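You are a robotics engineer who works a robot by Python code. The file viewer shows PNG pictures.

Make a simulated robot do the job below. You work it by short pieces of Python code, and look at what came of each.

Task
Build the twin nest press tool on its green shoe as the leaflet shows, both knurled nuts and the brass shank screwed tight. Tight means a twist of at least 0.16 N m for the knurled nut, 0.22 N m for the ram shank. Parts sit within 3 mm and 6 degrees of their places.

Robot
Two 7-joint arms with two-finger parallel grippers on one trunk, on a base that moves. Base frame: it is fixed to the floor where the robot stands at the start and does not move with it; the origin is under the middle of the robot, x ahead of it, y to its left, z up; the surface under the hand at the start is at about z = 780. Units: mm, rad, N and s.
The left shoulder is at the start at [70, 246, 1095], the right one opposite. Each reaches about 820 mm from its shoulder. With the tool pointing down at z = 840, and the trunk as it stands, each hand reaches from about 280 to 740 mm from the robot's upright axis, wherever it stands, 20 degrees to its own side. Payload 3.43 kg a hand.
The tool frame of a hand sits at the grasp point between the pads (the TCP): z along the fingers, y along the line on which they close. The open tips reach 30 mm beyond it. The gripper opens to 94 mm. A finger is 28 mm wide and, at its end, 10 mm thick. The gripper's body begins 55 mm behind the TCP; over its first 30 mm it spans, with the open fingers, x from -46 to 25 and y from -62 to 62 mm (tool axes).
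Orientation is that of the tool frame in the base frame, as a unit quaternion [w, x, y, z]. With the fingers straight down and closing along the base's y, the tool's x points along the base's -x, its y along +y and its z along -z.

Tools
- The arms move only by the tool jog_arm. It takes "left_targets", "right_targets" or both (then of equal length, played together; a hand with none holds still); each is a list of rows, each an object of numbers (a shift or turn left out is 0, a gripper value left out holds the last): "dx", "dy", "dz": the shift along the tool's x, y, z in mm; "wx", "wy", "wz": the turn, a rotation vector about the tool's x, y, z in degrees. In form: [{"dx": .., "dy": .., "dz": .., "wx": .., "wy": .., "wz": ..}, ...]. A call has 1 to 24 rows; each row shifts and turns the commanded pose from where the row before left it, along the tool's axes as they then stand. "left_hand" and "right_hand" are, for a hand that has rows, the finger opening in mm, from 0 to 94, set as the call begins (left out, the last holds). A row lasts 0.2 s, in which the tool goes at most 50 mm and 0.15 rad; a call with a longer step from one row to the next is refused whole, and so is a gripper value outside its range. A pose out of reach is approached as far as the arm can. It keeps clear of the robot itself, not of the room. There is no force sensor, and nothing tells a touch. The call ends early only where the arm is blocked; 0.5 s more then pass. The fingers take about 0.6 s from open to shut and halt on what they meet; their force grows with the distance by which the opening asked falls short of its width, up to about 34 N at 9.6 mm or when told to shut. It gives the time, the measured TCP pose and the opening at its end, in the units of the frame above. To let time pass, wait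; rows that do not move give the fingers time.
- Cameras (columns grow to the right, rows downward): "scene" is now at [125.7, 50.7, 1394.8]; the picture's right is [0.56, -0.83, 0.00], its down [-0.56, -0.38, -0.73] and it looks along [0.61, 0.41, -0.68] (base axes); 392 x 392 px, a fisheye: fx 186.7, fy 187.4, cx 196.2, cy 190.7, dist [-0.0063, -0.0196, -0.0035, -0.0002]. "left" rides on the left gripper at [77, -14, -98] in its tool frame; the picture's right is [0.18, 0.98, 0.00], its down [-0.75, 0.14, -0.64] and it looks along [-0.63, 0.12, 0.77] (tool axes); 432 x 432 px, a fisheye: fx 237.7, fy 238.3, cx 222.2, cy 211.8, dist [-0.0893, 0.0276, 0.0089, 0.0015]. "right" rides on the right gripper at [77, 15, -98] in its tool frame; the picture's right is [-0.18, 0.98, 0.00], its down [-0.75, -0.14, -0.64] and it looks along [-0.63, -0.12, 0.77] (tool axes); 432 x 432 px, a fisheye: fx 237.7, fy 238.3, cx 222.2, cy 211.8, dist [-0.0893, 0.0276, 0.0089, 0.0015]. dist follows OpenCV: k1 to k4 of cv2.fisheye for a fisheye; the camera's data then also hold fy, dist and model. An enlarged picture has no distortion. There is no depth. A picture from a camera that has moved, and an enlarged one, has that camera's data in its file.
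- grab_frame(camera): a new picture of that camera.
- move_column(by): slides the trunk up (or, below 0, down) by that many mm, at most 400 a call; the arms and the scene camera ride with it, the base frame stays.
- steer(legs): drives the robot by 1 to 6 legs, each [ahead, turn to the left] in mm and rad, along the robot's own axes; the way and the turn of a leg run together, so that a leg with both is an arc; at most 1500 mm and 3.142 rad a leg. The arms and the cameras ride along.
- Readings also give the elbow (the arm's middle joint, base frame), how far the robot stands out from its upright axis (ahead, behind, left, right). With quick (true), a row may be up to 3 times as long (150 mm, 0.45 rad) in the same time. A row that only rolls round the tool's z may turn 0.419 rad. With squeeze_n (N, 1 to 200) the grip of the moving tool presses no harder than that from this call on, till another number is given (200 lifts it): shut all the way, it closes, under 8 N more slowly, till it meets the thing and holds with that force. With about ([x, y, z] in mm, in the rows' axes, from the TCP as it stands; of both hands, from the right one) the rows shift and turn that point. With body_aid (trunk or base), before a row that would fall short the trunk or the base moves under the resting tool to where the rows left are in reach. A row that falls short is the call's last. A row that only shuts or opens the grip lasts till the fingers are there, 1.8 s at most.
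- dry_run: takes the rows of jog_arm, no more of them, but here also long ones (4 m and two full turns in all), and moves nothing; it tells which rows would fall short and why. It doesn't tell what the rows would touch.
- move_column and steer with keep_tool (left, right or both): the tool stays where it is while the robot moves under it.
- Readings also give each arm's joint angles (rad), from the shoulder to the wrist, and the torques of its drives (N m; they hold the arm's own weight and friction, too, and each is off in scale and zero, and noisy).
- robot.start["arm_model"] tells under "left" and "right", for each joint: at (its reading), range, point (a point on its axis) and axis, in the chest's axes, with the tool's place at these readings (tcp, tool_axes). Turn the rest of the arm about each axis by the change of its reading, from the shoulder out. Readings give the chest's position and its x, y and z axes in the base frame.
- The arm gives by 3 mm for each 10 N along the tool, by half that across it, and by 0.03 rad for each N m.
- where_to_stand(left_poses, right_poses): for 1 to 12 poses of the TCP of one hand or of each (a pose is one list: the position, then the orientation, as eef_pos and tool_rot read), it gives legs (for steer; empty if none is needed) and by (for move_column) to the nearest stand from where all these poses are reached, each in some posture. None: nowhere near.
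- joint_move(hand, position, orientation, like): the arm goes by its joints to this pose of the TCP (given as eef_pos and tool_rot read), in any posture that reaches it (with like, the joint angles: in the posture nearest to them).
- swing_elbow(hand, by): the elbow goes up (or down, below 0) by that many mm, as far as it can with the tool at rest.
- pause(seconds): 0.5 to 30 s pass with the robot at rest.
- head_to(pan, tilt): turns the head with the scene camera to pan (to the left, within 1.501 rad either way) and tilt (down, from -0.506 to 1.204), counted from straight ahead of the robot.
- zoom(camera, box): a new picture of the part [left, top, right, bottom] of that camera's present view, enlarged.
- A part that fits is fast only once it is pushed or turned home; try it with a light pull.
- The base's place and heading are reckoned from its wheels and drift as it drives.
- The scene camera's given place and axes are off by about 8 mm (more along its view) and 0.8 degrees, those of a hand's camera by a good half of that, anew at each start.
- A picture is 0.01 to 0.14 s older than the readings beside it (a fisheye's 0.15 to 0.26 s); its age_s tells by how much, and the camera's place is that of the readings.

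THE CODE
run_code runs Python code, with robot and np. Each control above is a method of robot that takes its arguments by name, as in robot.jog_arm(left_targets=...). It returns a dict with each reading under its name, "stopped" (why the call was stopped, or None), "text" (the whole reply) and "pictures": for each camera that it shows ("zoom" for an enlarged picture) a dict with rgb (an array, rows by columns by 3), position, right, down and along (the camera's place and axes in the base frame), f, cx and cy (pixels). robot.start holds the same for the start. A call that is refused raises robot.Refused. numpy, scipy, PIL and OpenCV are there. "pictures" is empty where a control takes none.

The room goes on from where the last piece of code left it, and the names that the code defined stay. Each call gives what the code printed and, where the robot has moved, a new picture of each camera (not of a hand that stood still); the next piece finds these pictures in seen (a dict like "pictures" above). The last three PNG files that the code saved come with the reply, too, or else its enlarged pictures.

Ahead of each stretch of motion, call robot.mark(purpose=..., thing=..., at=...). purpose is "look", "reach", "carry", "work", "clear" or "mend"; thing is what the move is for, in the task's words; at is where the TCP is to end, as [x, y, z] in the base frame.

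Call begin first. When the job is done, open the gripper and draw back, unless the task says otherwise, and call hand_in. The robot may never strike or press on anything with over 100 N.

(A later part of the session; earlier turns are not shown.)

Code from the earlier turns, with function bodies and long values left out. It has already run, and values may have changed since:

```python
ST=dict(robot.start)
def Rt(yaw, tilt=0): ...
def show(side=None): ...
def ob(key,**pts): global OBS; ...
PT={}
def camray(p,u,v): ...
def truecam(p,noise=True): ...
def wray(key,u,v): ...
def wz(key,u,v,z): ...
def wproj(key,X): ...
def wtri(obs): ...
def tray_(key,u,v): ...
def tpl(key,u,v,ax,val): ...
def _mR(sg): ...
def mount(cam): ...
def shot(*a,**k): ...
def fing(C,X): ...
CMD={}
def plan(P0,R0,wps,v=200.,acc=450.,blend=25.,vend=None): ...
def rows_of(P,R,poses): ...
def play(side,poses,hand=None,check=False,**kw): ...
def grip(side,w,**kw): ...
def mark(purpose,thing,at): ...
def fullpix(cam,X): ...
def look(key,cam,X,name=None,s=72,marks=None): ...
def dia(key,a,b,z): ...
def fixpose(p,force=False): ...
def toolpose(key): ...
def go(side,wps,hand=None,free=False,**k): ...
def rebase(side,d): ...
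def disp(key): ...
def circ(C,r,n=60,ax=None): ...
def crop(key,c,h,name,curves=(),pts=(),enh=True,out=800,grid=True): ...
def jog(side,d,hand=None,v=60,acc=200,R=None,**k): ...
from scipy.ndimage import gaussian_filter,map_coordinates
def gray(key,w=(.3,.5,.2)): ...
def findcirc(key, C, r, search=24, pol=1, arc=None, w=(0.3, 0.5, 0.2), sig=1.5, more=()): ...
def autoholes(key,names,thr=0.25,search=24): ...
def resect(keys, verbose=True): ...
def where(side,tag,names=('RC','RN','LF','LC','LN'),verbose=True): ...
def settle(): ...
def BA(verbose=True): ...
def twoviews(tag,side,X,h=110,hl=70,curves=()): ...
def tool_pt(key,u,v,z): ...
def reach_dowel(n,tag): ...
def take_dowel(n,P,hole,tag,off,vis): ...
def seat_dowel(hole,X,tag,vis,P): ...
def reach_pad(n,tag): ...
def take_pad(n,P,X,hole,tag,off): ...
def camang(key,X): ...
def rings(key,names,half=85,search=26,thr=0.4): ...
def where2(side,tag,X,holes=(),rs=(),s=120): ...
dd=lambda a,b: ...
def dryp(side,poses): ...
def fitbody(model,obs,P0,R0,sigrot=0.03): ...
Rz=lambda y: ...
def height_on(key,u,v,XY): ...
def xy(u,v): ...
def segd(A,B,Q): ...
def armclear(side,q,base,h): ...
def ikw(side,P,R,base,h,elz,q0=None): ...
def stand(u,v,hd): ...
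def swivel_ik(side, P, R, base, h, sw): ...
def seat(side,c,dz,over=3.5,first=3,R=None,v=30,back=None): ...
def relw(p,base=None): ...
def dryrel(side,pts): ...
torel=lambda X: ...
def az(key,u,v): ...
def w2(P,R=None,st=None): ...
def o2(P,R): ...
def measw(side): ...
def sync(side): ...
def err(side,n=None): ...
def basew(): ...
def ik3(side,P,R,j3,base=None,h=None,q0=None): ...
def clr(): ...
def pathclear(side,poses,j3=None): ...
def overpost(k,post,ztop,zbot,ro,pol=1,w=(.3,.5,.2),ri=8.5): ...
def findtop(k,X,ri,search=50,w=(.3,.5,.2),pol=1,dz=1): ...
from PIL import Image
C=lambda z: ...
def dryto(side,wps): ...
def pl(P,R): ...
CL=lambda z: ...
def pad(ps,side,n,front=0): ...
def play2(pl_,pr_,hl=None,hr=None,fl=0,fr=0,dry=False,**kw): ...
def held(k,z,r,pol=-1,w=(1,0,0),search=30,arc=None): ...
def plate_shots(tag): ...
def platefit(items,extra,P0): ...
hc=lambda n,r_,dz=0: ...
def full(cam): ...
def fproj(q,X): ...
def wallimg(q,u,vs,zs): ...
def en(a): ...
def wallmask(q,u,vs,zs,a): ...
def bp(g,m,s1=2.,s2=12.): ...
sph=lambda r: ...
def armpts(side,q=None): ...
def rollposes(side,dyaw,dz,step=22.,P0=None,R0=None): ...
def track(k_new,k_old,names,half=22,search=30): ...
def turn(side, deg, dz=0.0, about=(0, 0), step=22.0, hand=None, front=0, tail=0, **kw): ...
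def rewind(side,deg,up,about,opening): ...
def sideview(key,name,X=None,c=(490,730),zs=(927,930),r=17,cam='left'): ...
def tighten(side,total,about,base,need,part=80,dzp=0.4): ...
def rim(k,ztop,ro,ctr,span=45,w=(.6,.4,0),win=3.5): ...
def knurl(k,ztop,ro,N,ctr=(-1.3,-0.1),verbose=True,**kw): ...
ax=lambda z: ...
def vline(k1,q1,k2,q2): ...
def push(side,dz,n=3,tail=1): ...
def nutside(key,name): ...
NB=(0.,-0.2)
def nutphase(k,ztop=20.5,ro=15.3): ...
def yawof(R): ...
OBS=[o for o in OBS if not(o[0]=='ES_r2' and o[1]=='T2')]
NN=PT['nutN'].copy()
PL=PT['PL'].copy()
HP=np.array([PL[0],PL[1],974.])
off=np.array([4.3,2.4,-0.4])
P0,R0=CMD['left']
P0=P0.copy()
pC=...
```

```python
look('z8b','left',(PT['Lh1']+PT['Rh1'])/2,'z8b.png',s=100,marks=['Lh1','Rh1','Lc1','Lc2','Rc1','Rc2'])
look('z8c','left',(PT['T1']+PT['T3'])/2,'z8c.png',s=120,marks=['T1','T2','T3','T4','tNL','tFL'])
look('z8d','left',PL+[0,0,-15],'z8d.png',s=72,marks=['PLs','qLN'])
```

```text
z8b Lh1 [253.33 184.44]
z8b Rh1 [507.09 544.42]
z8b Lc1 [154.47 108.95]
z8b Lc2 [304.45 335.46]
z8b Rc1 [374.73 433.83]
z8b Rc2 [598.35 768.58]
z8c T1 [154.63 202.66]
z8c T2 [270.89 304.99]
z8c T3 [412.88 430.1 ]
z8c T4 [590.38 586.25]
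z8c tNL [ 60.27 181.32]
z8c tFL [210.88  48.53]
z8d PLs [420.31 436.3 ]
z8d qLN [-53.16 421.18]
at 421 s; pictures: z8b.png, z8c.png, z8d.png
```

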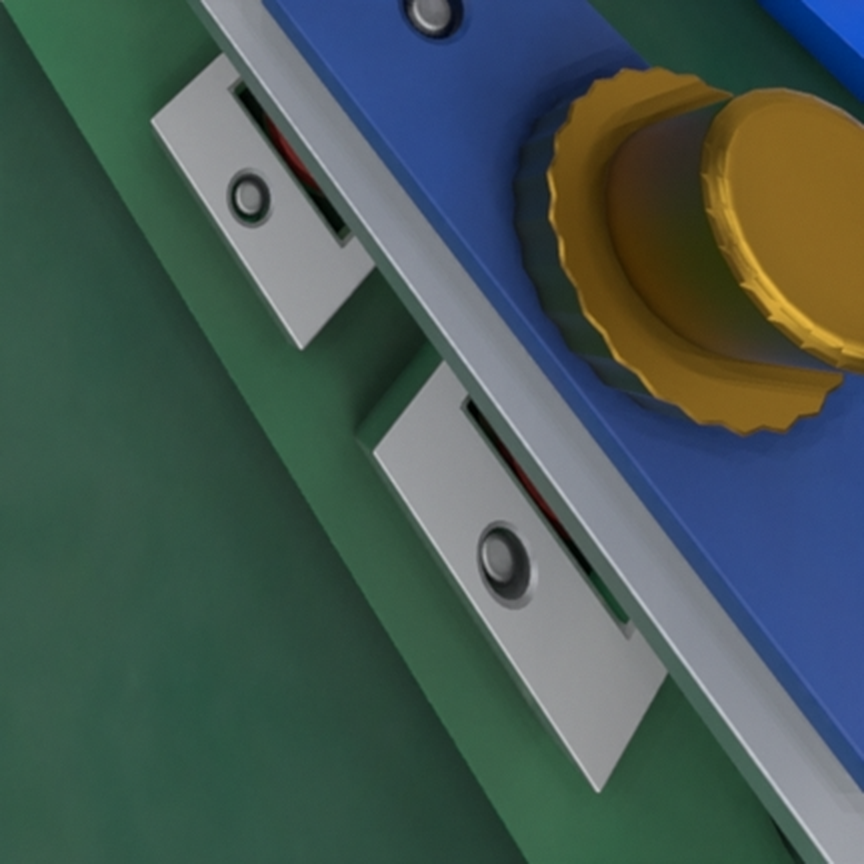

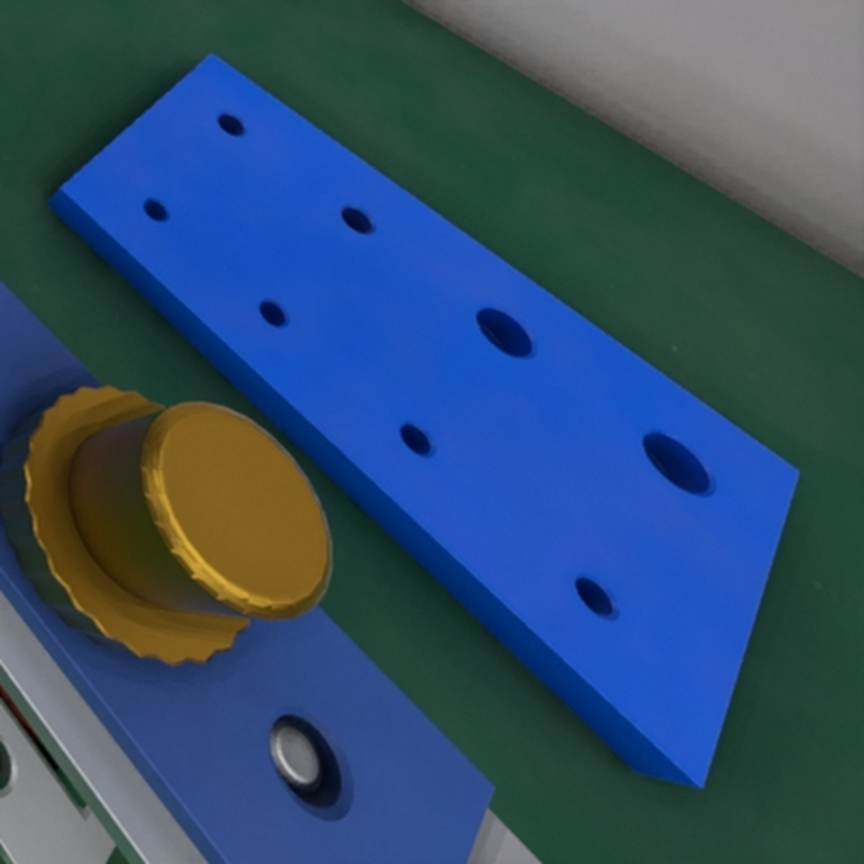

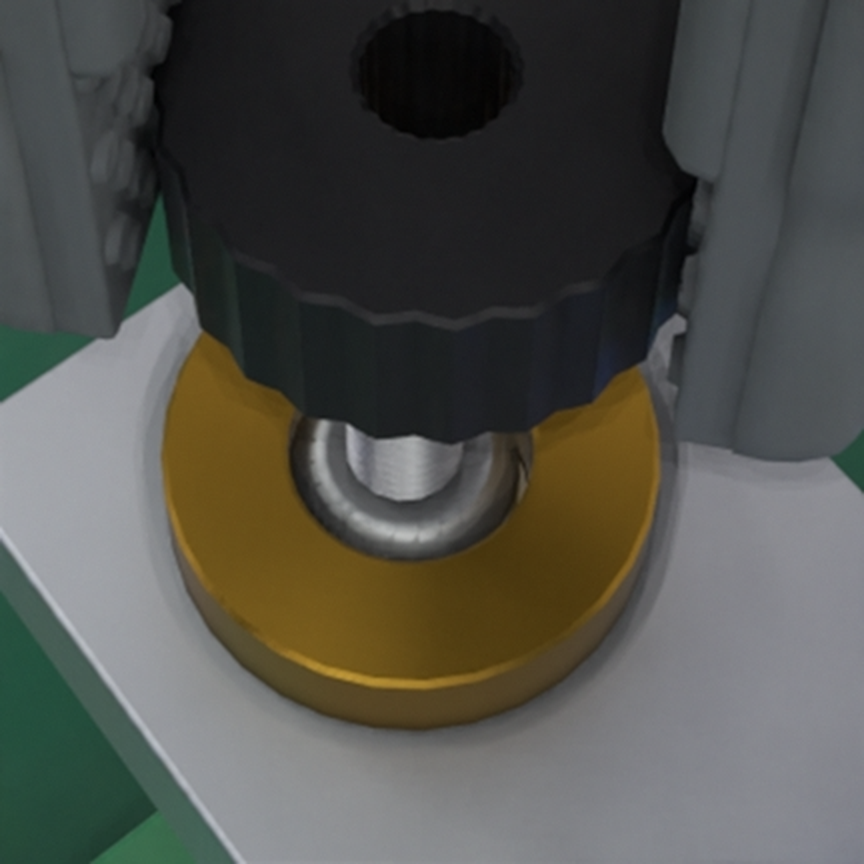

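```python
ob('z8a',qLN=(210,414),sNL=(160,689))
ob('z8b',Lh1=(250,198),Rh1=(507.5,564),Lc1=(151,121),Lc2=(301,350),Rc1=(373,453),Rc2=(598,793))
ob('z8c',T1=(156,210),T2=(273.5,314),T3=(416.5,440),T4=(596,598),tNL=(61,189),tFL=(212,54),tFR=(799,472),tNR=(704,788))
Pt,Rt_=resect(['z8a'])
print('tool axis tilt',np.degrees(Rt_[:2,2]))
for k in ['z8a','z8b','z8c']:
    for kk,n,u,v in OBS:
        if kk==k: print(n,np.round(wproj(k,PT[n])-[u,v],1),end='; ')
print()
en,Xn=findtop('z8a',Pt+Rt_@[0,0,18.2],4.5,search=20,dz=0.5)
Nb=Pt+Rt_@[en[0],en[1],38.3]
print('nut bottom',Nb,'PL-nut',PL-Nb)
cv=[circ(np.r_[PL[:2],909.9],4.),circ(np.r_[PL[:2],909.9],8.),circ(np.r_[PL[:2],913.],18.)]
cn=np.array([Pt+Rt_@[en[0]+15.3*np.cos(t),en[1]+15.3*np.sin(t),18.2] for t in np.linspace(0,6.28,90)])
crop('z8d',(432,400),380,'c1.png',curves=cv+[cn],enh=False)
```

```text
resect left [675.39 384.44 973.94] n 16 chi2 41.6 true-cmd [-2.92 -1.62  0.34]
tool axis tilt [0.22 0.24]
qLN [-0.6 -0.3]; sNL [0.6 1. ]; Lh1 [ 1.  -0.2]; Rh1 [-0.8  0.5]; Lc1 [0.6 0.1]; Lc2 [1.3 1.3]; Rc1 [ 0.1 -1.4]; Rc2 [1.  0.8]; T1 [-0.5 -0.8]; T2 [-0.9 -1.2]; T3 [-0.4 -0.4]; T4 [-0.1  0.5]; tNL [-0.4 -1.4]; tFL [-0.2 -0.2]; tFR [2.1 2. ]; tNR [-2.1  2.8]; 
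found [ 0.25 -1.75] 0.71 in tool [-0.27  0.02 18.2 ] at [675.59 384.76 955.74]
nut bottom [675.66 384.84 935.64] PL-nut [-1.65 -1.18 -5.76]
at 421 s; pictures: c1.png
```

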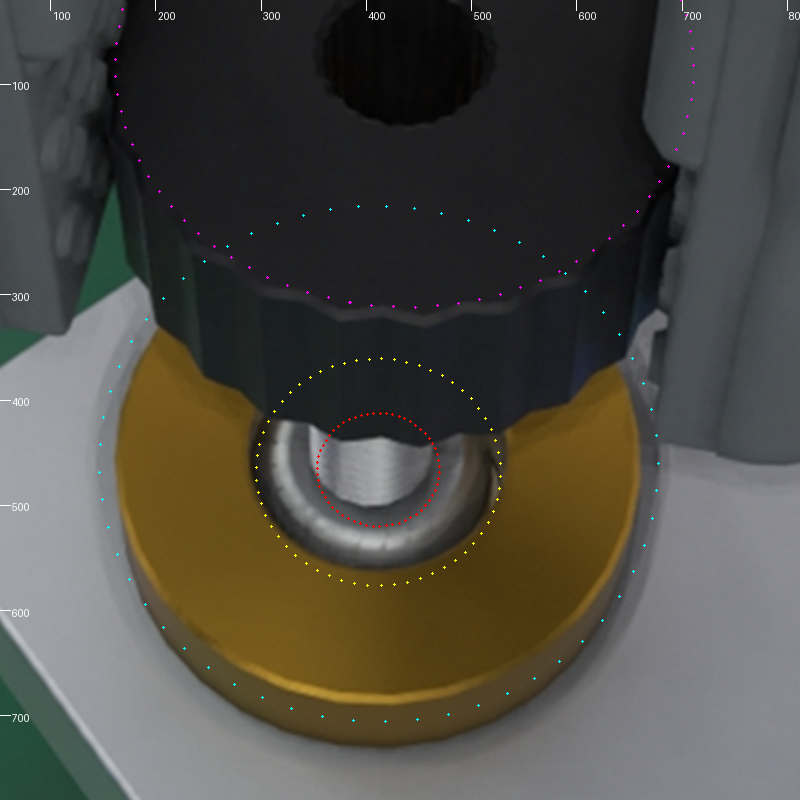

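```python
cv=[circ(np.r_[PL[:2],909.9],4.),circ(np.r_[PL[:2],929.9],4.),circ(np.r_[PL[:2],913.],17.),circ(np.r_[PL[:2],913.],8.3)]
crop('z7a',(455,100),110,'c1.png',curves=cv,enh=False)
cv=[circ(np.r_[PL[:2],912],4.),circ(np.r_[PL[:2],929.9],4.),circ(np.r_[PL[:2],913.],17.),circ(np.r_[PL[:2],913.],8.3)]
crop('z8d',(410,480),270,'c2.png',curves=cv,enh=False)
```

```text
at 421 s; pictures: c1.png, c2.png
```

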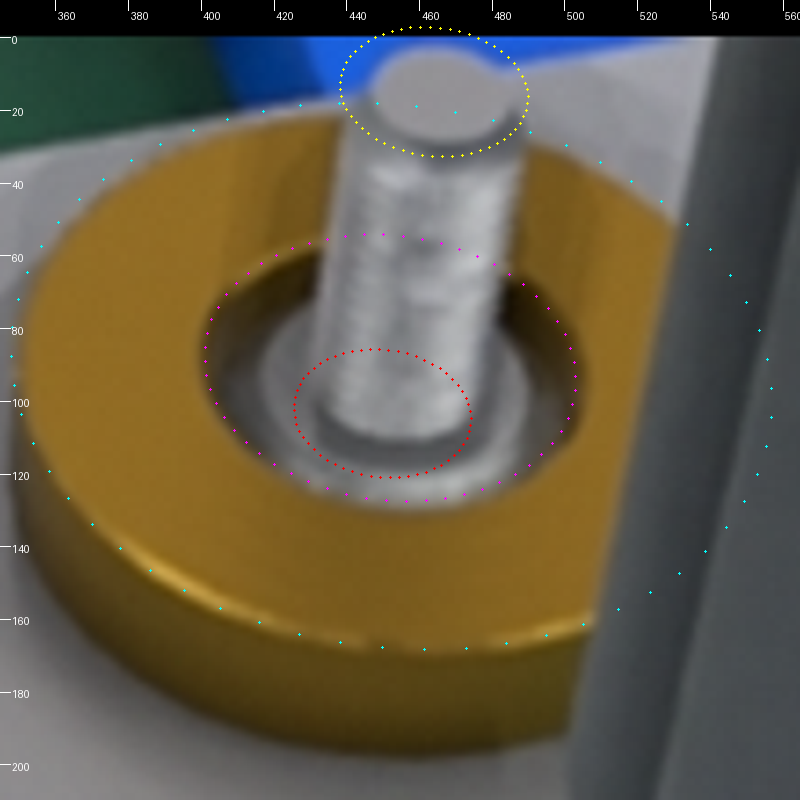

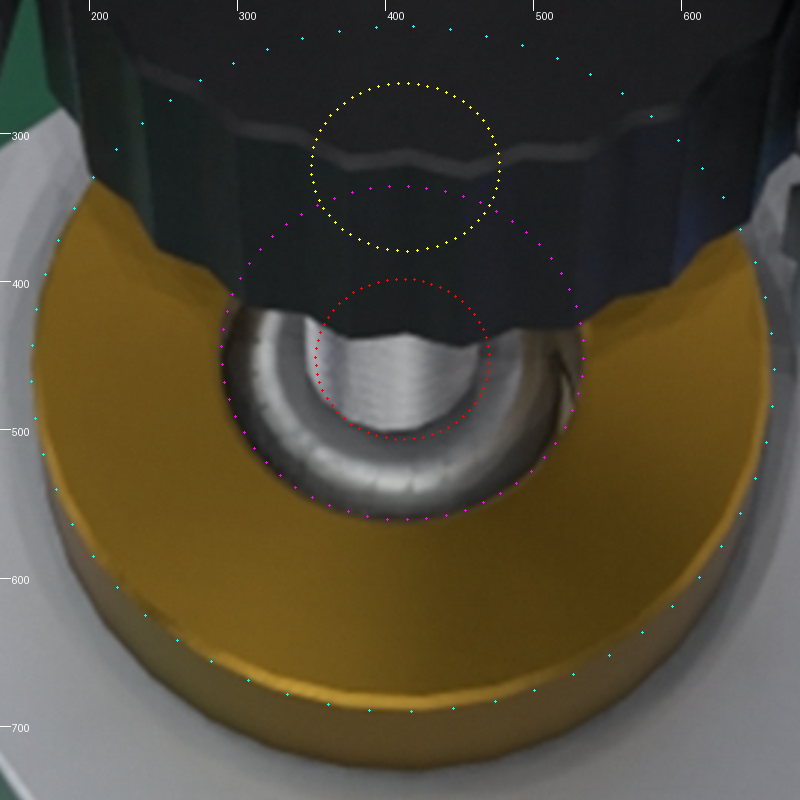

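```python
Xs=wz('z8d',405.,447.,912.5);print('stud from picture',Xs)
PLx=(Xs+PL)/2;c=(PLx-Nb)[:2];print(c)
P0,R0=CMD['left'];P0=P0.copy()
play('left',[(P0+[c[0]*.6,c[1]*.6,-1.5],R0),(P0+[c[0],c[1],-3.5],R0)]);settle();err('left')
def retrack(old,new,X,s):
    look(new,'left',X,new+'.png',s=s)
look('z9a','left',PL+[0,0,-10],'z9a.png',s=150,marks=['qLN','sNL'])
look('z9b','left',(PT['Lh1']+PT['Rh1'])/2,'z9b.png',s=100,marks=['Lh1','Rh1','Lc1','Lc2','Rc1','Rc2'])
look('z9c','left',(PT['T1']+PT['T3'])/2,'z9c.png',s=120,marks=['T1','T2','T3','T4','tNL','tFL'])
```

```text
stud from picture [673.62 383.91 912.5 ]
[-1.85 -1.06]
left rows None at [672.36 384.22 970.9 ] meas-cmd [-4.11 -0.78  0.8 ] rot [ 0.11 -0.2   0.17] w 30.5 t 422.3
z9a qLN [214.73 417.33]
z9a sNL [162.16 703.27]
z9b Lh1 [254.42 181.51]
z9b Rh1 [512.62 545.24]
z9b Lc1 [154.45 105.48]
z9b Lc2 [306.68 333.81]
z9b Rc1 [378.14 433.24]
z9b Rc2 [606.47 772.74]
z9c T1 [155.18 208.29]
z9c T2 [272.44 310.5 ]
z9c T3 [415.97 435.76]
z9c T4 [595.9  592.51]
z9c tNL [ 60.55 186.99]
z9c tFL [210.4   54.75]
at 422 s; pictures: scene, z9a.png, z9b.png, z9c.png
```

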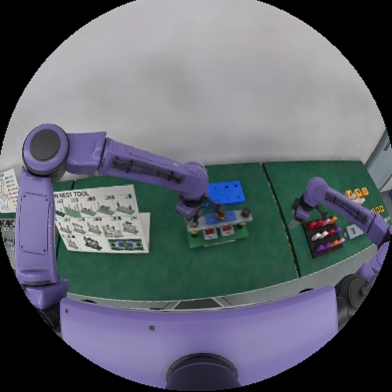

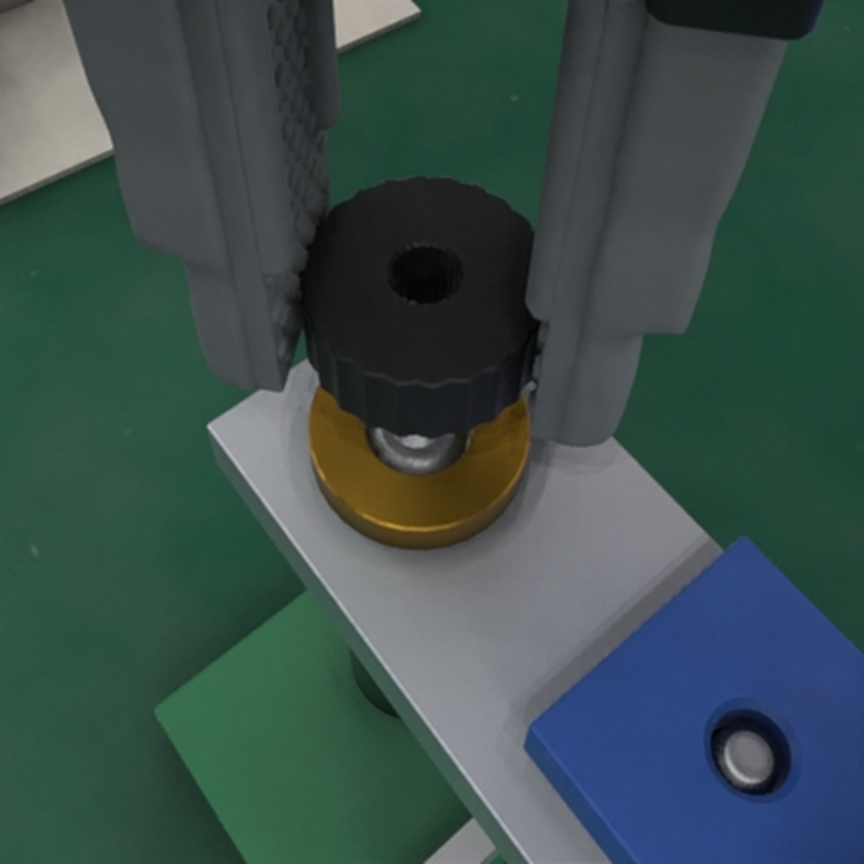

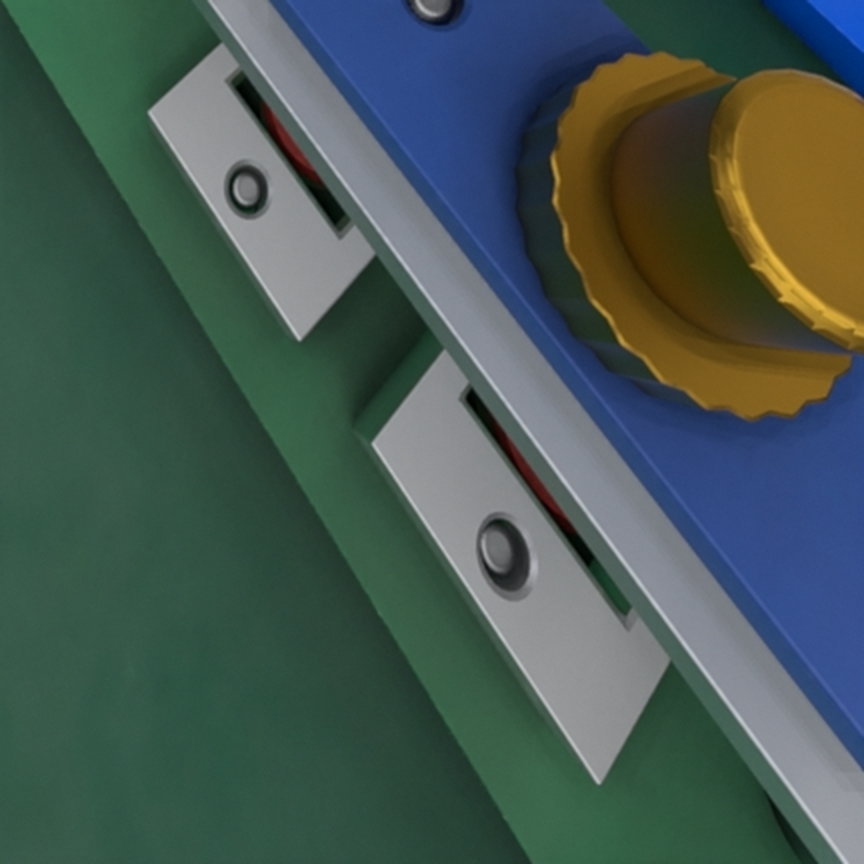

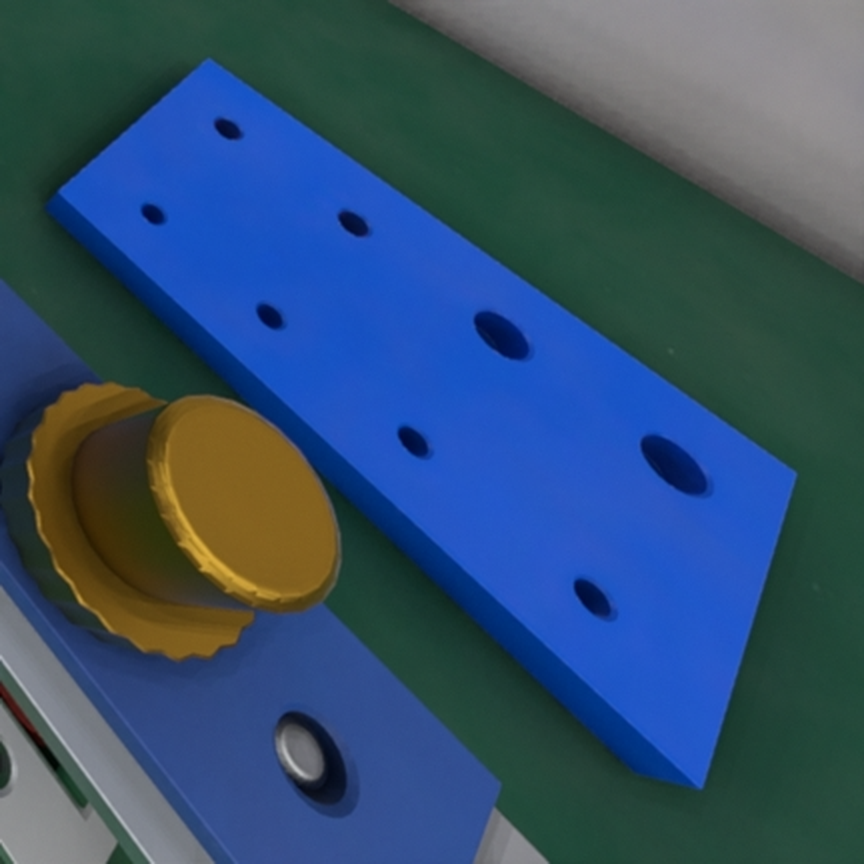

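```python
track('z9a','z8a',['qLN','sNL']);track('z9b','z8b',['Lh1','Rh1','Lc1','Lc2','Rc1','Rc2']);track('z9c','z8c',['T1','T2','T3','T4','tNL','tFL','tFR','tNR'])
Pt,Rt_=resect(['z9a'])
en,Xn=findtop('z9a',Pt+Rt_@[0,0,18.2],4.5,search=20,dz=0.5)
Nb=Pt+Rt_@[en[0],en[1],38.3]
print('nut bottom',Nb,'PLx-nut',PLx-Nb)
```

```text
qLN [207.73 427.33] 1.00
sNL [155.16 710.27] 0.99
Lh1 [247.42 189.51] 1.00
Rh1 [506.62 555.24] 0.99
Lc1 [148.45 112.48] 1.00
Lc2 [298.68 340.81] 0.99
Rc1 [371.14 444.24] 1.00
Rc2 [598.47 784.74] 1.00
T1 [153.18 213.29] 0.99
T2 [270.44 316.5 ] 1.00
T3 [413.97 441.76] 1.00
T4 [593.9  598.51] 0.99
tNL [ 58.55 192.99] 0.99
tFL [208.4   58.75] 0.98
tFR [796.4  473.42] 0.99
tNR [703.53 788.4 ] 0.99
resect left [674.23 383.59 971.23] n 16 chi2 47.0 true-cmd [-2.24 -1.42  1.13]
found [ 2.5 -2. ] 0.60 in tool [-0.36 -0.26 18.2 ] at [674.69 383.83 953.03]
nut bottom [674.76 383.91 932.93] PLx-nut [ -0.94  -0.12 -11.74]
at 422 s; pictures: none, as the robot has not moved
```

```python
P0,R0=CMD['left'];P0=P0.copy()
play('left',[(P0+[-.6,-.05,-1.5],R0),(P0+[-.7,-.05,-4.5],R0),(P0+[-.7,-.05,-7.5],R0),(P0+[-.7,-.05,-10.],R0)]);settle();err('left');print(ST['left_joint torques'])
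look('z9d','left',PL+[0,0,-5],'z9d.png',s=130)
```

```text
left rows None at [670.77 381.81 961.2 ] meas-cmd [-5.   -3.14  1.1 ] rot [ 0.01 -0.26  0.17] w 30.5 t 424.0
[13.87, 1.66, 5.76, -1.58, 0.11, -0.01, 0.03]
at 424 s; pictures: scene, left, z9d.png
```

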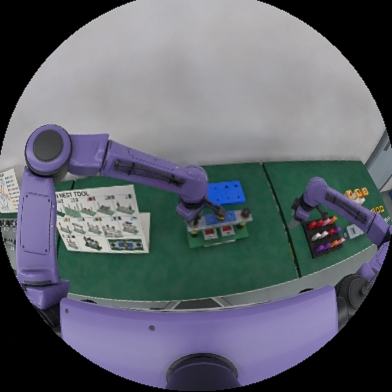

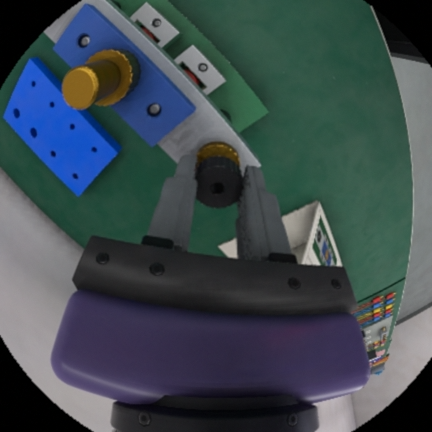

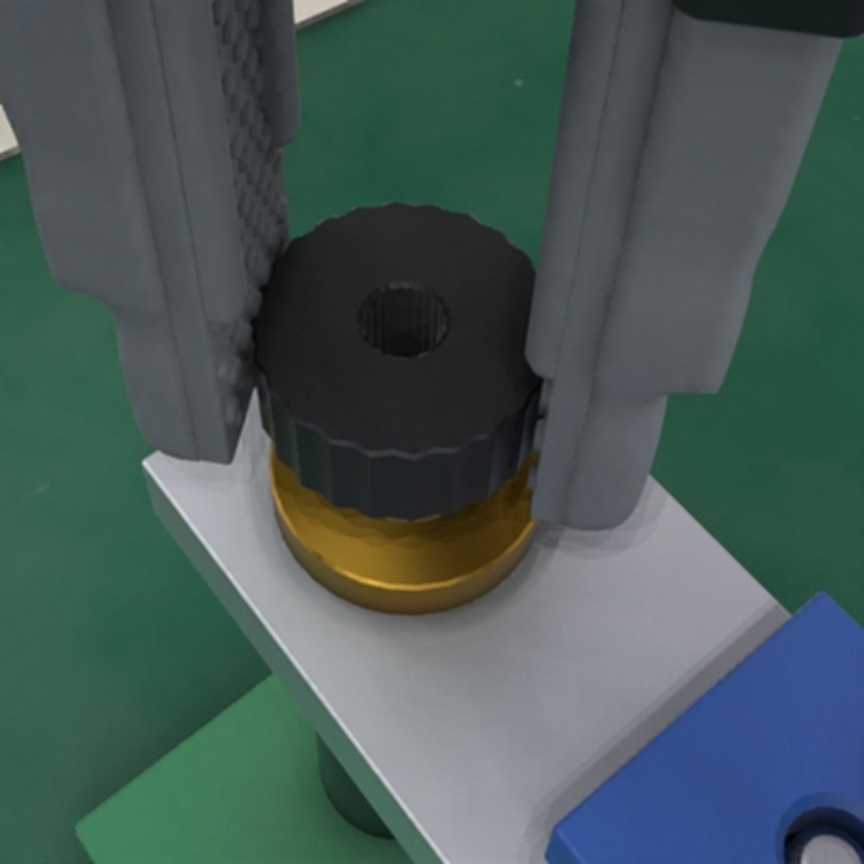

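```python
mark('work','knurled nut on the left post',[PL[0],PL[1],953])
d=push('left',8.0);print(d);show('left')
```

```text
left rows None at [671.96 383.72 956.8 ] meas-cmd [-3.81 -1.24  4.7 ] rot [-0.04 -0.16  0.17] w 30.5 t 425.0
[12.62, 0.84, 4.77, -1.42, 0.08, -0.15, -0.06]
4.699999999999932
left [676.2 382.7 956.8] yaw 57.90 tilt 0.04 roll -0.16 w 30.5 q [ 1.98  0.1   0.86  1.76 -0.92 -1.03  2.48] elb [549.9, 620.1, 1348.0]
t 425.0 base [256.4, 310.8, 0.18] chest [256.1, 309.2, 1251.1]
at 425 s; pictures: scene, left
```

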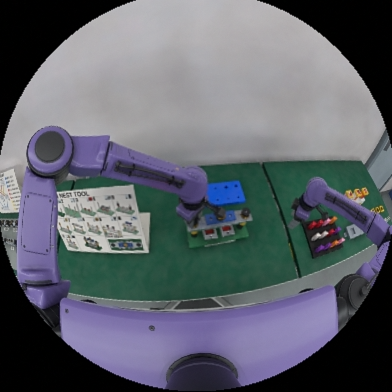

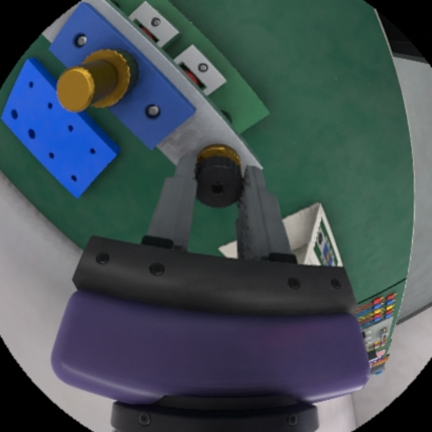

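```python
turn('left',303,dz=.3,about=NB,step=20);show('left')
```

```text
left rows 17 at [671.47 382.51 955.8 ] meas-cmd [-4.29 -2.25  4.  ] rot [-0.1   0.06  0.43] w 30.5 t 429.1
  q7 -2.51 tq [12.18, -0.71, 5.78, 2.51, 0.3, -0.04, -0.05]
left [675.7 381.5 955.8] yaw 115.16 tilt -0.06 roll 0.10 w 30.5 q [ 1.39  0.36  1.45  1.75 -1.25 -1.71 -2.51] elb [540.9, 683.6, 1199.0]
t 429.1 base [256.4, 310.8, 0.18] chest [256.2, 308.3, 1253.6]
at 429 s; pictures: scene, left
```

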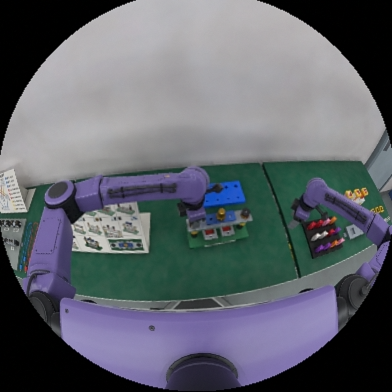

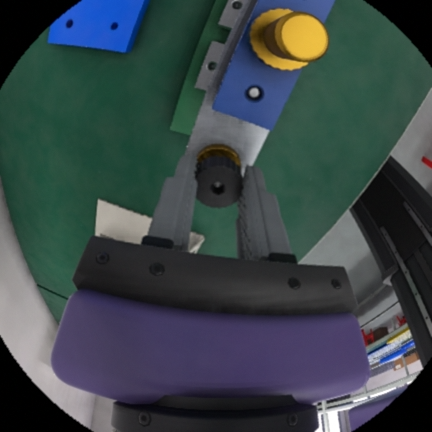

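```python
rewind('left',303,3.2,NB,43)
grip('left',0)
turn('left',320,dz=1.4,about=NB,step=22);show('left')
```

```text
left rows 16 at [671.28 380.51 957.2 ] meas-cmd [-4.49 -4.44  2.2 ] rot [0.   0.   0.17] w 43.2 t 433.0
  q7 2.47 tq [15.08, 1.65, 5.27, -2.43, -0.07, 0.16, 0.02]
left rows None at [672.37 382.92 956.  ] meas-cmd [-3.4  -2.03  1.  ] rot [0.26 0.01 0.32] w 30.4 t 433.9
left rows 16 at [671.67 381.42 954.7 ] meas-cmd [-4.07 -3.4   1.1 ] rot [ 0.1  -0.24  0.3 ] w 30.4 t 437.8
  q7 -2.79 tq [13.57, -1.17, 7.42, 2.69, 0.24, 0.22, -0.09]
left [675.9 380.4 954.7] yaw 98.03 tilt 0.06 roll -0.25 w 30.4 q [ 1.35  0.36  1.49  1.75 -1.26 -1.76 -2.79] elb [538.5, 686.0, 1188.3]
t 437.8 base [256.4, 310.8, 0.18] chest [258.7, 309.3, 1252.9]
at 438 s; pictures: scene, left
```

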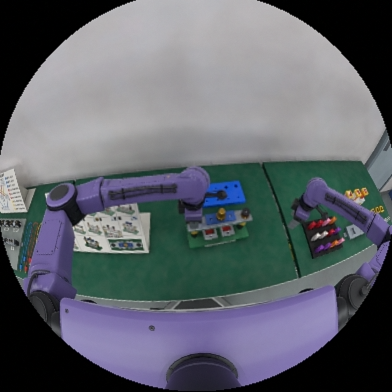

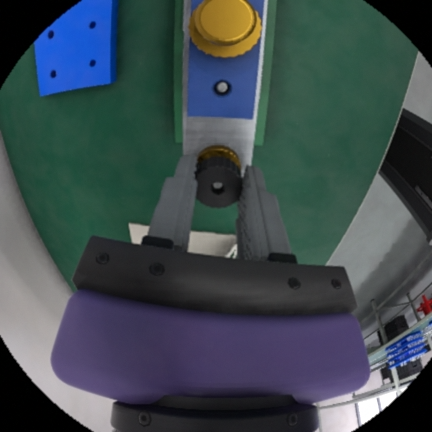

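```python
for i in range(2):
    rewind('left',320,.3,NB,43)
    grip('left',0)
    turn('left',320,dz=1.5,about=NB,step=22)
    if ST['left_joint torques'][6]<-0.25: break
settle();show('left')
look('z9e','left',[PL[0],PL[1],930],'z9e.png',s=130)
```

```text
left rows 17 at [672.27 383.22 954.4 ] meas-cmd [-3.5  -1.73  0.5 ] rot [ 0.32 -0.34  0.17] w 43.3 t 442.2
  q7 2.48 tq [14.55, 2.62, 5.64, -1.89, -0.11, 0.02, 0.01]
left rows None at [672.37 383.12 954.4 ] meas-cmd [-3.4  -1.83  0.5 ] rot [ 0.32 -0.34  0.17] w 30.8 t 443.0
left rows 16 at [672.07 383.02 953.8 ] meas-cmd [-3.67 -1.8   1.4 ] rot [ 0.09 -0.07  0.3 ] w 30.8 t 446.9
  q7 -2.80 tq [14.63, -0.83, 7.94, 2.14, -0.21, 0.17, -0.05]
left rows 17 at [671.57 381.52 952.6 ] meas-cmd [-4.19 -3.44 -0.1 ] rot [0.1  0.06 0.68] w 42.8 t 451.2
  q7 2.49 tq [14.91, 1.69, 5.94, -1.92, -0.13, 0.15, -0.01]
left rows None at [671.17 381.61 952.9 ] meas-cmd [-4.6  -3.34  0.2 ] rot [ 0.31 -0.09  0.58] w 30.9 t 452.2
left rows 16 at [672.67 381.52 953.  ] meas-cmd [-3.07 -3.3   1.8 ] rot [-0.05 -0.41  0.13] w 30.9 t 456.1
  q7 -2.80 tq [13.38, -0.85, 6.97, 1.77, -0.28, 0.12, -0.08]
left [676.9 380.5 953. ] yaw 97.87 tilt -0.10 roll -0.24 w 30.9 q [ 1.36  0.36  1.48  1.75 -1.27 -1.74 -2.81] elb [539.6, 689.2, 1187.6]
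t 456.6 base [256.4, 310.8, 0.18] chest [257.3, 309.7, 1252.1]
at 457 s; pictures: scene, z9e.png
```

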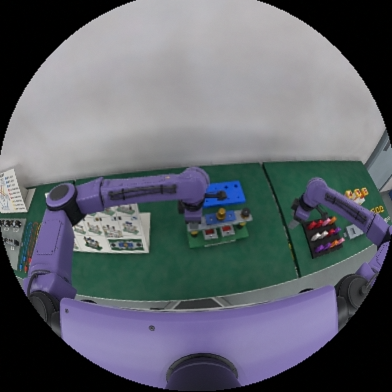

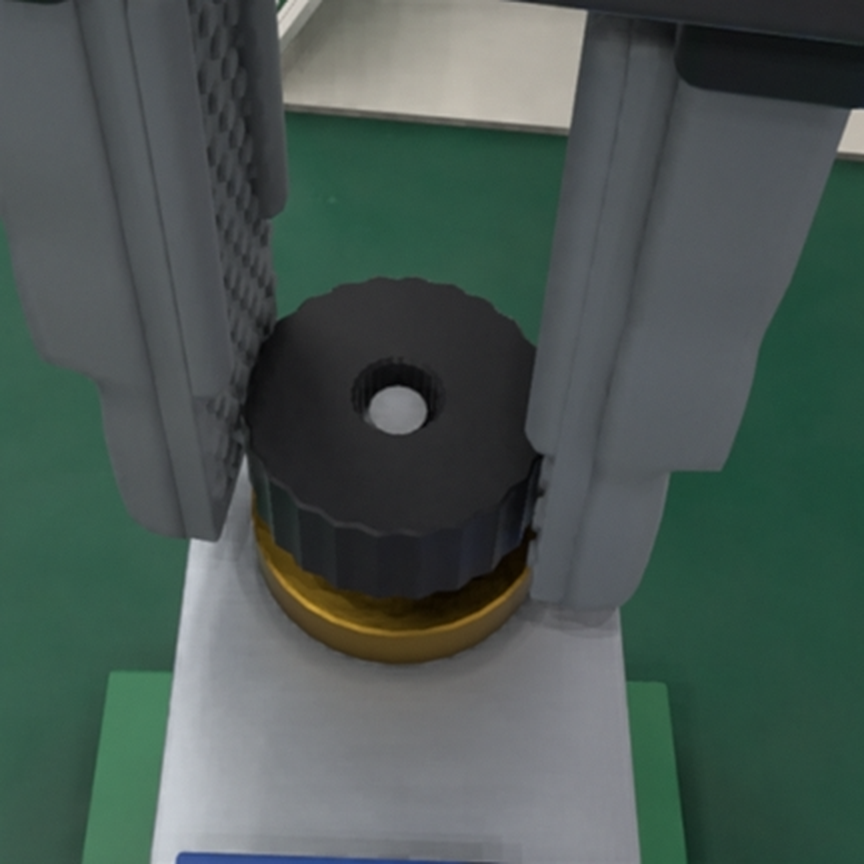

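```python
rewind('left',320,.6,NB,43)
grip('left',0)
turn('left',170,dz=.6,about=NB,step=22)
done=170;stiff=ST['left_joint torques'][6]<-0.25
if not stiff:
    d_,stiff=tighten('left',130,NB,0.0,0.25,part=65,dzp=.25);done+=d_
print(done,stiff)
settle();show('left');print(ST['left_joint torques'])
look('z9f','left',[PL[0],PL[1],932],'z9f.png',s=130)
```

```text
left rows 17 at [672.77 381.52 952.8 ] meas-cmd [-2.99 -3.43  1.  ] rot [ 0.38 -0.44  0.58] w 43.1 t 460.7
  q7 2.50 tq [14.64, 1.51, 5.79, -1.78, -0.15, 0.15, 0.06]
left rows None at [672.37 381.52 952.7 ] meas-cmd [-3.39 -3.43  0.9 ] rot [ 0.32 -0.34  0.58] w 30.3 t 461.2
left rows 9 at [672.87 382.92 950.8 ] meas-cmd [-3.26 -1.85 -0.4 ] rot [ 0.16 -0.03  0.83] w 30.3 t 463.7
  q7 -0.25 tq [15.24, -1.44, 8.15, 0.74, -0.21, 0.3, -0.32]
170 True
left [677.1 381.9 950.8] yaw -111.44 tilt -0.16 roll -0.03 w 30.2 q [ 1.6   0.3   1.23  1.75 -1.18 -1.48 -0.25] elb [552.1, 675.9, 1248.6]
t 464.2 base [256.4, 310.8, 0.18] chest [257.8, 309.4, 1250.5]
[15.2, -1.42, 8.67, 0.6, -0.24, 0.33, -0.27]
at 464 s; pictures: scene, left, z9f.png
```

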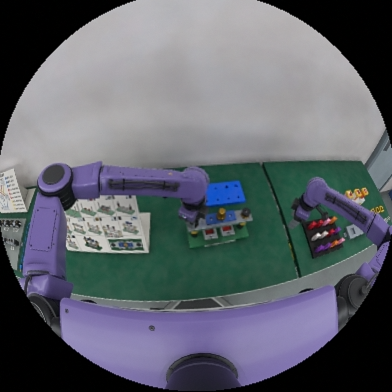

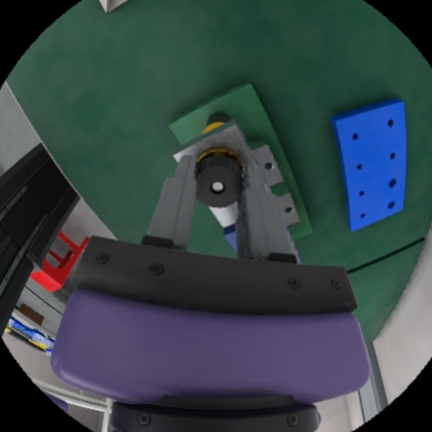

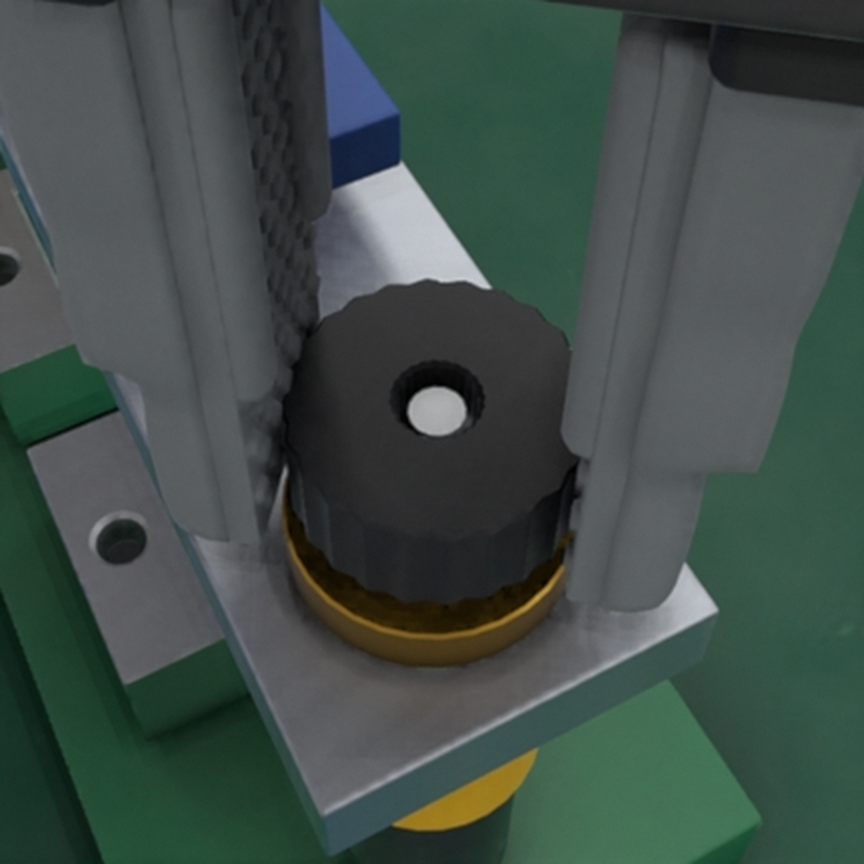

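```python
_=nutphase('z9f',ztop=18.4)
turn('left',10,about=NB,step=6);settle();print(ST['left_joint torques'])
look('z9g','left',[PL[0],PL[1],932],'z9g.png',s=130);_=nutphase('z9g',ztop=18.4)
```

```text
z9f 24 tool phase 0.3 world phase 8.5 amp 0.22 yaw -111.1 ctr [ 0.4 -0.5]
left rows 3 at [672.87 382.72 950.7 ] meas-cmd [-3.24 -2.02 -0.5 ] rot [ 0.21 -0.14  0.93] w 30.2 t 465.4
  q7 -0.42 tq [14.53, -0.57, 7.84, 0.28, -0.34, -0.07, -0.39]
[15.18, -0.31, 8.15, 0.72, -0.34, -0.01, -0.31]
z9g 24 tool phase 11.2 world phase 2.8 amp 0.24 yaw -121.0 ctr [1.  0.7]
at 466 s; pictures: scene, left, z9g.png
```

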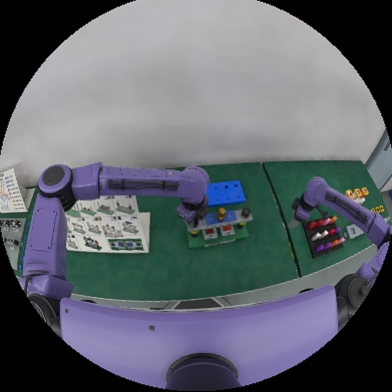

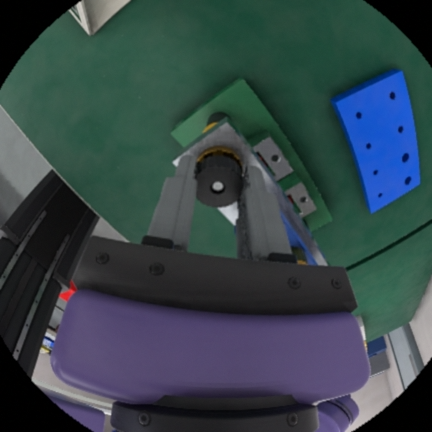

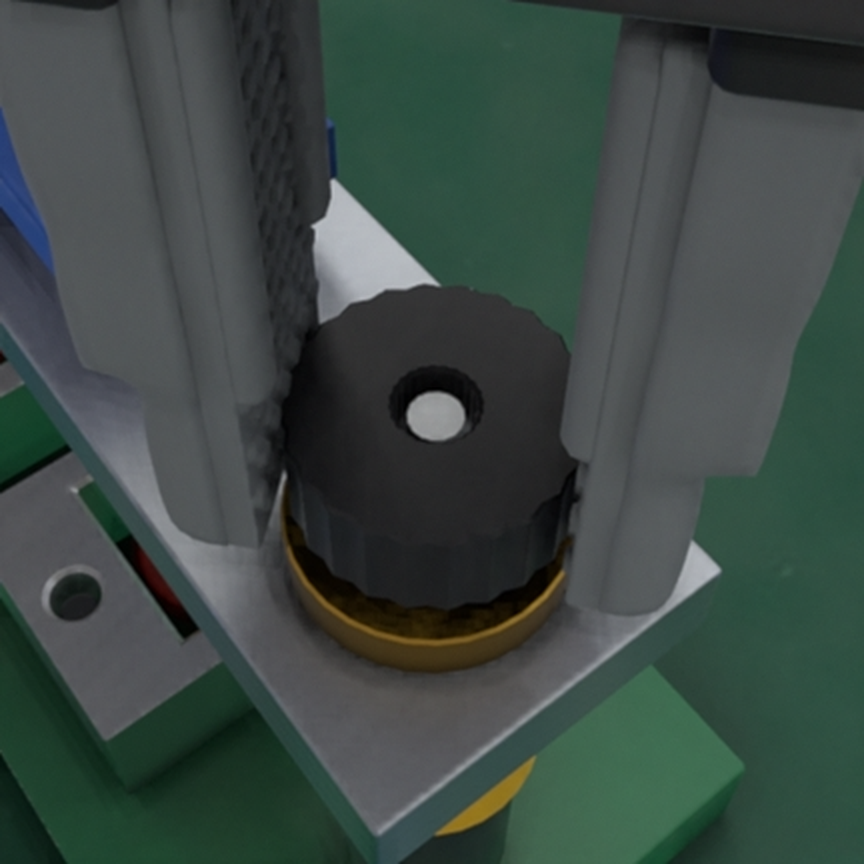

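```python
def strip(k,ztop=18.4,half=75):
    P,R=toolpose(k)
    e_,X=findtop(k,P+R@[0,0,ztop],4.6,search=20,dz=0.5,pol=1)
    g=gaussian_filter(gray(k,(.33,.34,.33)),0.8)
    yaw=yawof(R)
    # world angles
    out=[]
    th=np.radians(np.arange(-half,half+.1,.2))
    # far rim, radial
    rs=np.arange(13,18,.05)
    X=np.stack([e_[0]-np.outer(rs,np.cos(th)),e_[1]-np.outer(rs,np.sin(th)),np.full((len(rs),len(th)),ztop)],-1).reshape(-1,3)
    q=wproj(k,P+X@R.T);I1=map_coordinates(g,[q[:,1],q[:,0]],order=1).reshape(len(rs),len(th))
    zs=np.arange(ztop-4,ztop+17,.15)
    X=np.stack([np.outer(np.ones(len(zs)),e_[0]+15.3*np.cos(th)),np.outer(np.ones(len(zs)),e_[1]+15.3*np.sin(th)),np.outer(zs,np.ones(len(th)))],-1).reshape(-1,3)
    q=wproj(k,P+X@R.T);I2=map_coordinates(g,[q[:,1],q[:,0]],order=1).reshape(len(zs),len(th))
    return th,I1,I2,yaw
ims=[]
for k in ['z9e','z9f','z9g']:
    th,I1,I2,yaw=strip(k)
    sel=np.abs(np.degrees(th))<=37.6
    rs=np.arange(13,18,.05)
    rr=rs[np.abs(np.gradient(gaussian_filter(np.log(I1+5),(2,1)),axis=0)).argmax(0)]
    A=np.c_[np.ones(sel.sum()),th[sel],th[sel]**2,np.cos(24*th[sel]),np.sin(24*th[sel])]
    wt=np.ones(sel.sum())
    for j in range(6):
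        c=np.linalg.lstsq(A*wt[:,None],rr[sel]*wt,rcond=None)[0];wt=1/np.maximum(1,np.abs(rr[sel]-A@c)/0.2)
    ph=np.degrees(np.arctan2(c[4],c[3]))/24
    print(k,'far rim tool phase %.1f world %.1f amp %.2f r %.2f yaw %.1f'%(ph%15,(yaw-ph)%15,np.hypot(c[3],c[4]),c[0],yaw))
    nrm=lambda I,lo,hi:np.clip((I-lo)/(hi-lo)*255,0,255).astype(np.uint8)
    ims+=[nrm(I1,20,120),nrm(I2,15,75),np.full((6,len(th)),255,np.uint8)]
Image.fromarray(np.vstack(ims)).save('c1.png')
```

```text
found [-2.    0.75] 0.33 in tool [ 0.13  0.18 18.4 ] at [672.08 381.51 933.95]
z9e far rim tool phase 12.5 world 10.6 amp 0.22 r 15.90 yaw 98.1
found [3.75 0.25] 0.49 in tool [-0.04 -0.38 18.4 ] at [672.53 383.25 932.73]
z9f far rim tool phase 14.7 world 9.2 amp 0.24 r 15.54 yaw -111.1
found [3.75 2.25] 0.47 in tool [ 0.2  -0.42 18.4 ] at [672.79 383.54 932.38]
z9g far rim tool phase 13.8 world 0.2 amp 0.22 r 15.60 yaw -121.0
at 466 s; pictures: c1.png
```

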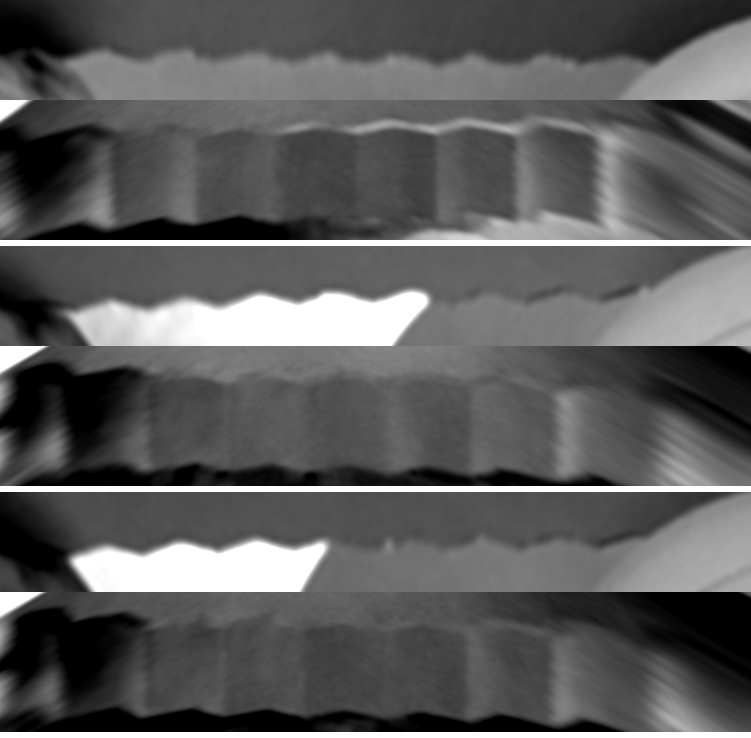

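```python
def farphase(k):
    th,I1,I2,yaw=strip(k)
    sel=np.abs(np.degrees(th))<=37.6
    rs=np.arange(13,18,.05)
    rr=rs[np.abs(np.gradient(gaussian_filter(np.log(I1+5),(2,1)),axis=0)).argmax(0)]
    A=np.c_[np.ones(sel.sum()),th[sel],th[sel]**2,np.cos(24*th[sel]),np.sin(24*th[sel])]
    wt=np.ones(sel.sum())
    for j in range(6):
        c=np.linalg.lstsq(A*wt[:,None],rr[sel]*wt,rcond=None)[0];wt=1/np.maximum(1,np.abs(rr[sel]-A@c)/0.2)
    ph=np.degrees(np.arctan2(c[4],c[3]))/24
    print(k,'far rim tool phase %.1f world %.1f amp %.2f r %.2f yaw %.1f'%(ph%15,(yaw-ph)%15,np.hypot(c[3],c[4]),c[0],yaw))
    return [nrm(I1,20,120),nrm(I2,15,75),np.full((6,len(th)),255,np.uint8)]
turn('left',10,about=NB,step=6);settle();print(ST['left_joint torques'])
look('z9h','left',[PL[0],PL[1],932],'z9h.png',s=130)
Image.fromarray(np.vstack(farphase('z9g')+farphase('z9h'))).save('c1.png')
```

```text
left rows 3 at [673.07 382.82 950.7 ] meas-cmd [-3.02 -1.89 -0.5 ] rot [0.36 0.04 1.04] w 30.8 t 467.0
  q7 -0.58 tq [15.29, 0.41, 8.88, 0.46, -0.84, -0.27, -0.41]
[15.36, -0.1, 8.42, 0.04, -0.85, -0.11, -0.42]
found [3.75 2.25] 0.47 in tool [ 0.2  -0.42 18.4 ] at [672.79 383.54 932.38]
z9g far rim tool phase 13.8 world 0.2 amp 0.22 r 15.60 yaw -121.0
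found [4.75 0.25] 0.41 in tool [-0.06 -0.48 18.4 ] at [671.82 383.57 932.62]
z9h far rim tool phase 5.9 world 13.1 amp 0.24 r 15.70 yaw -131.1
at 467 s; pictures: scene, left, z9h.png, c1.png
```

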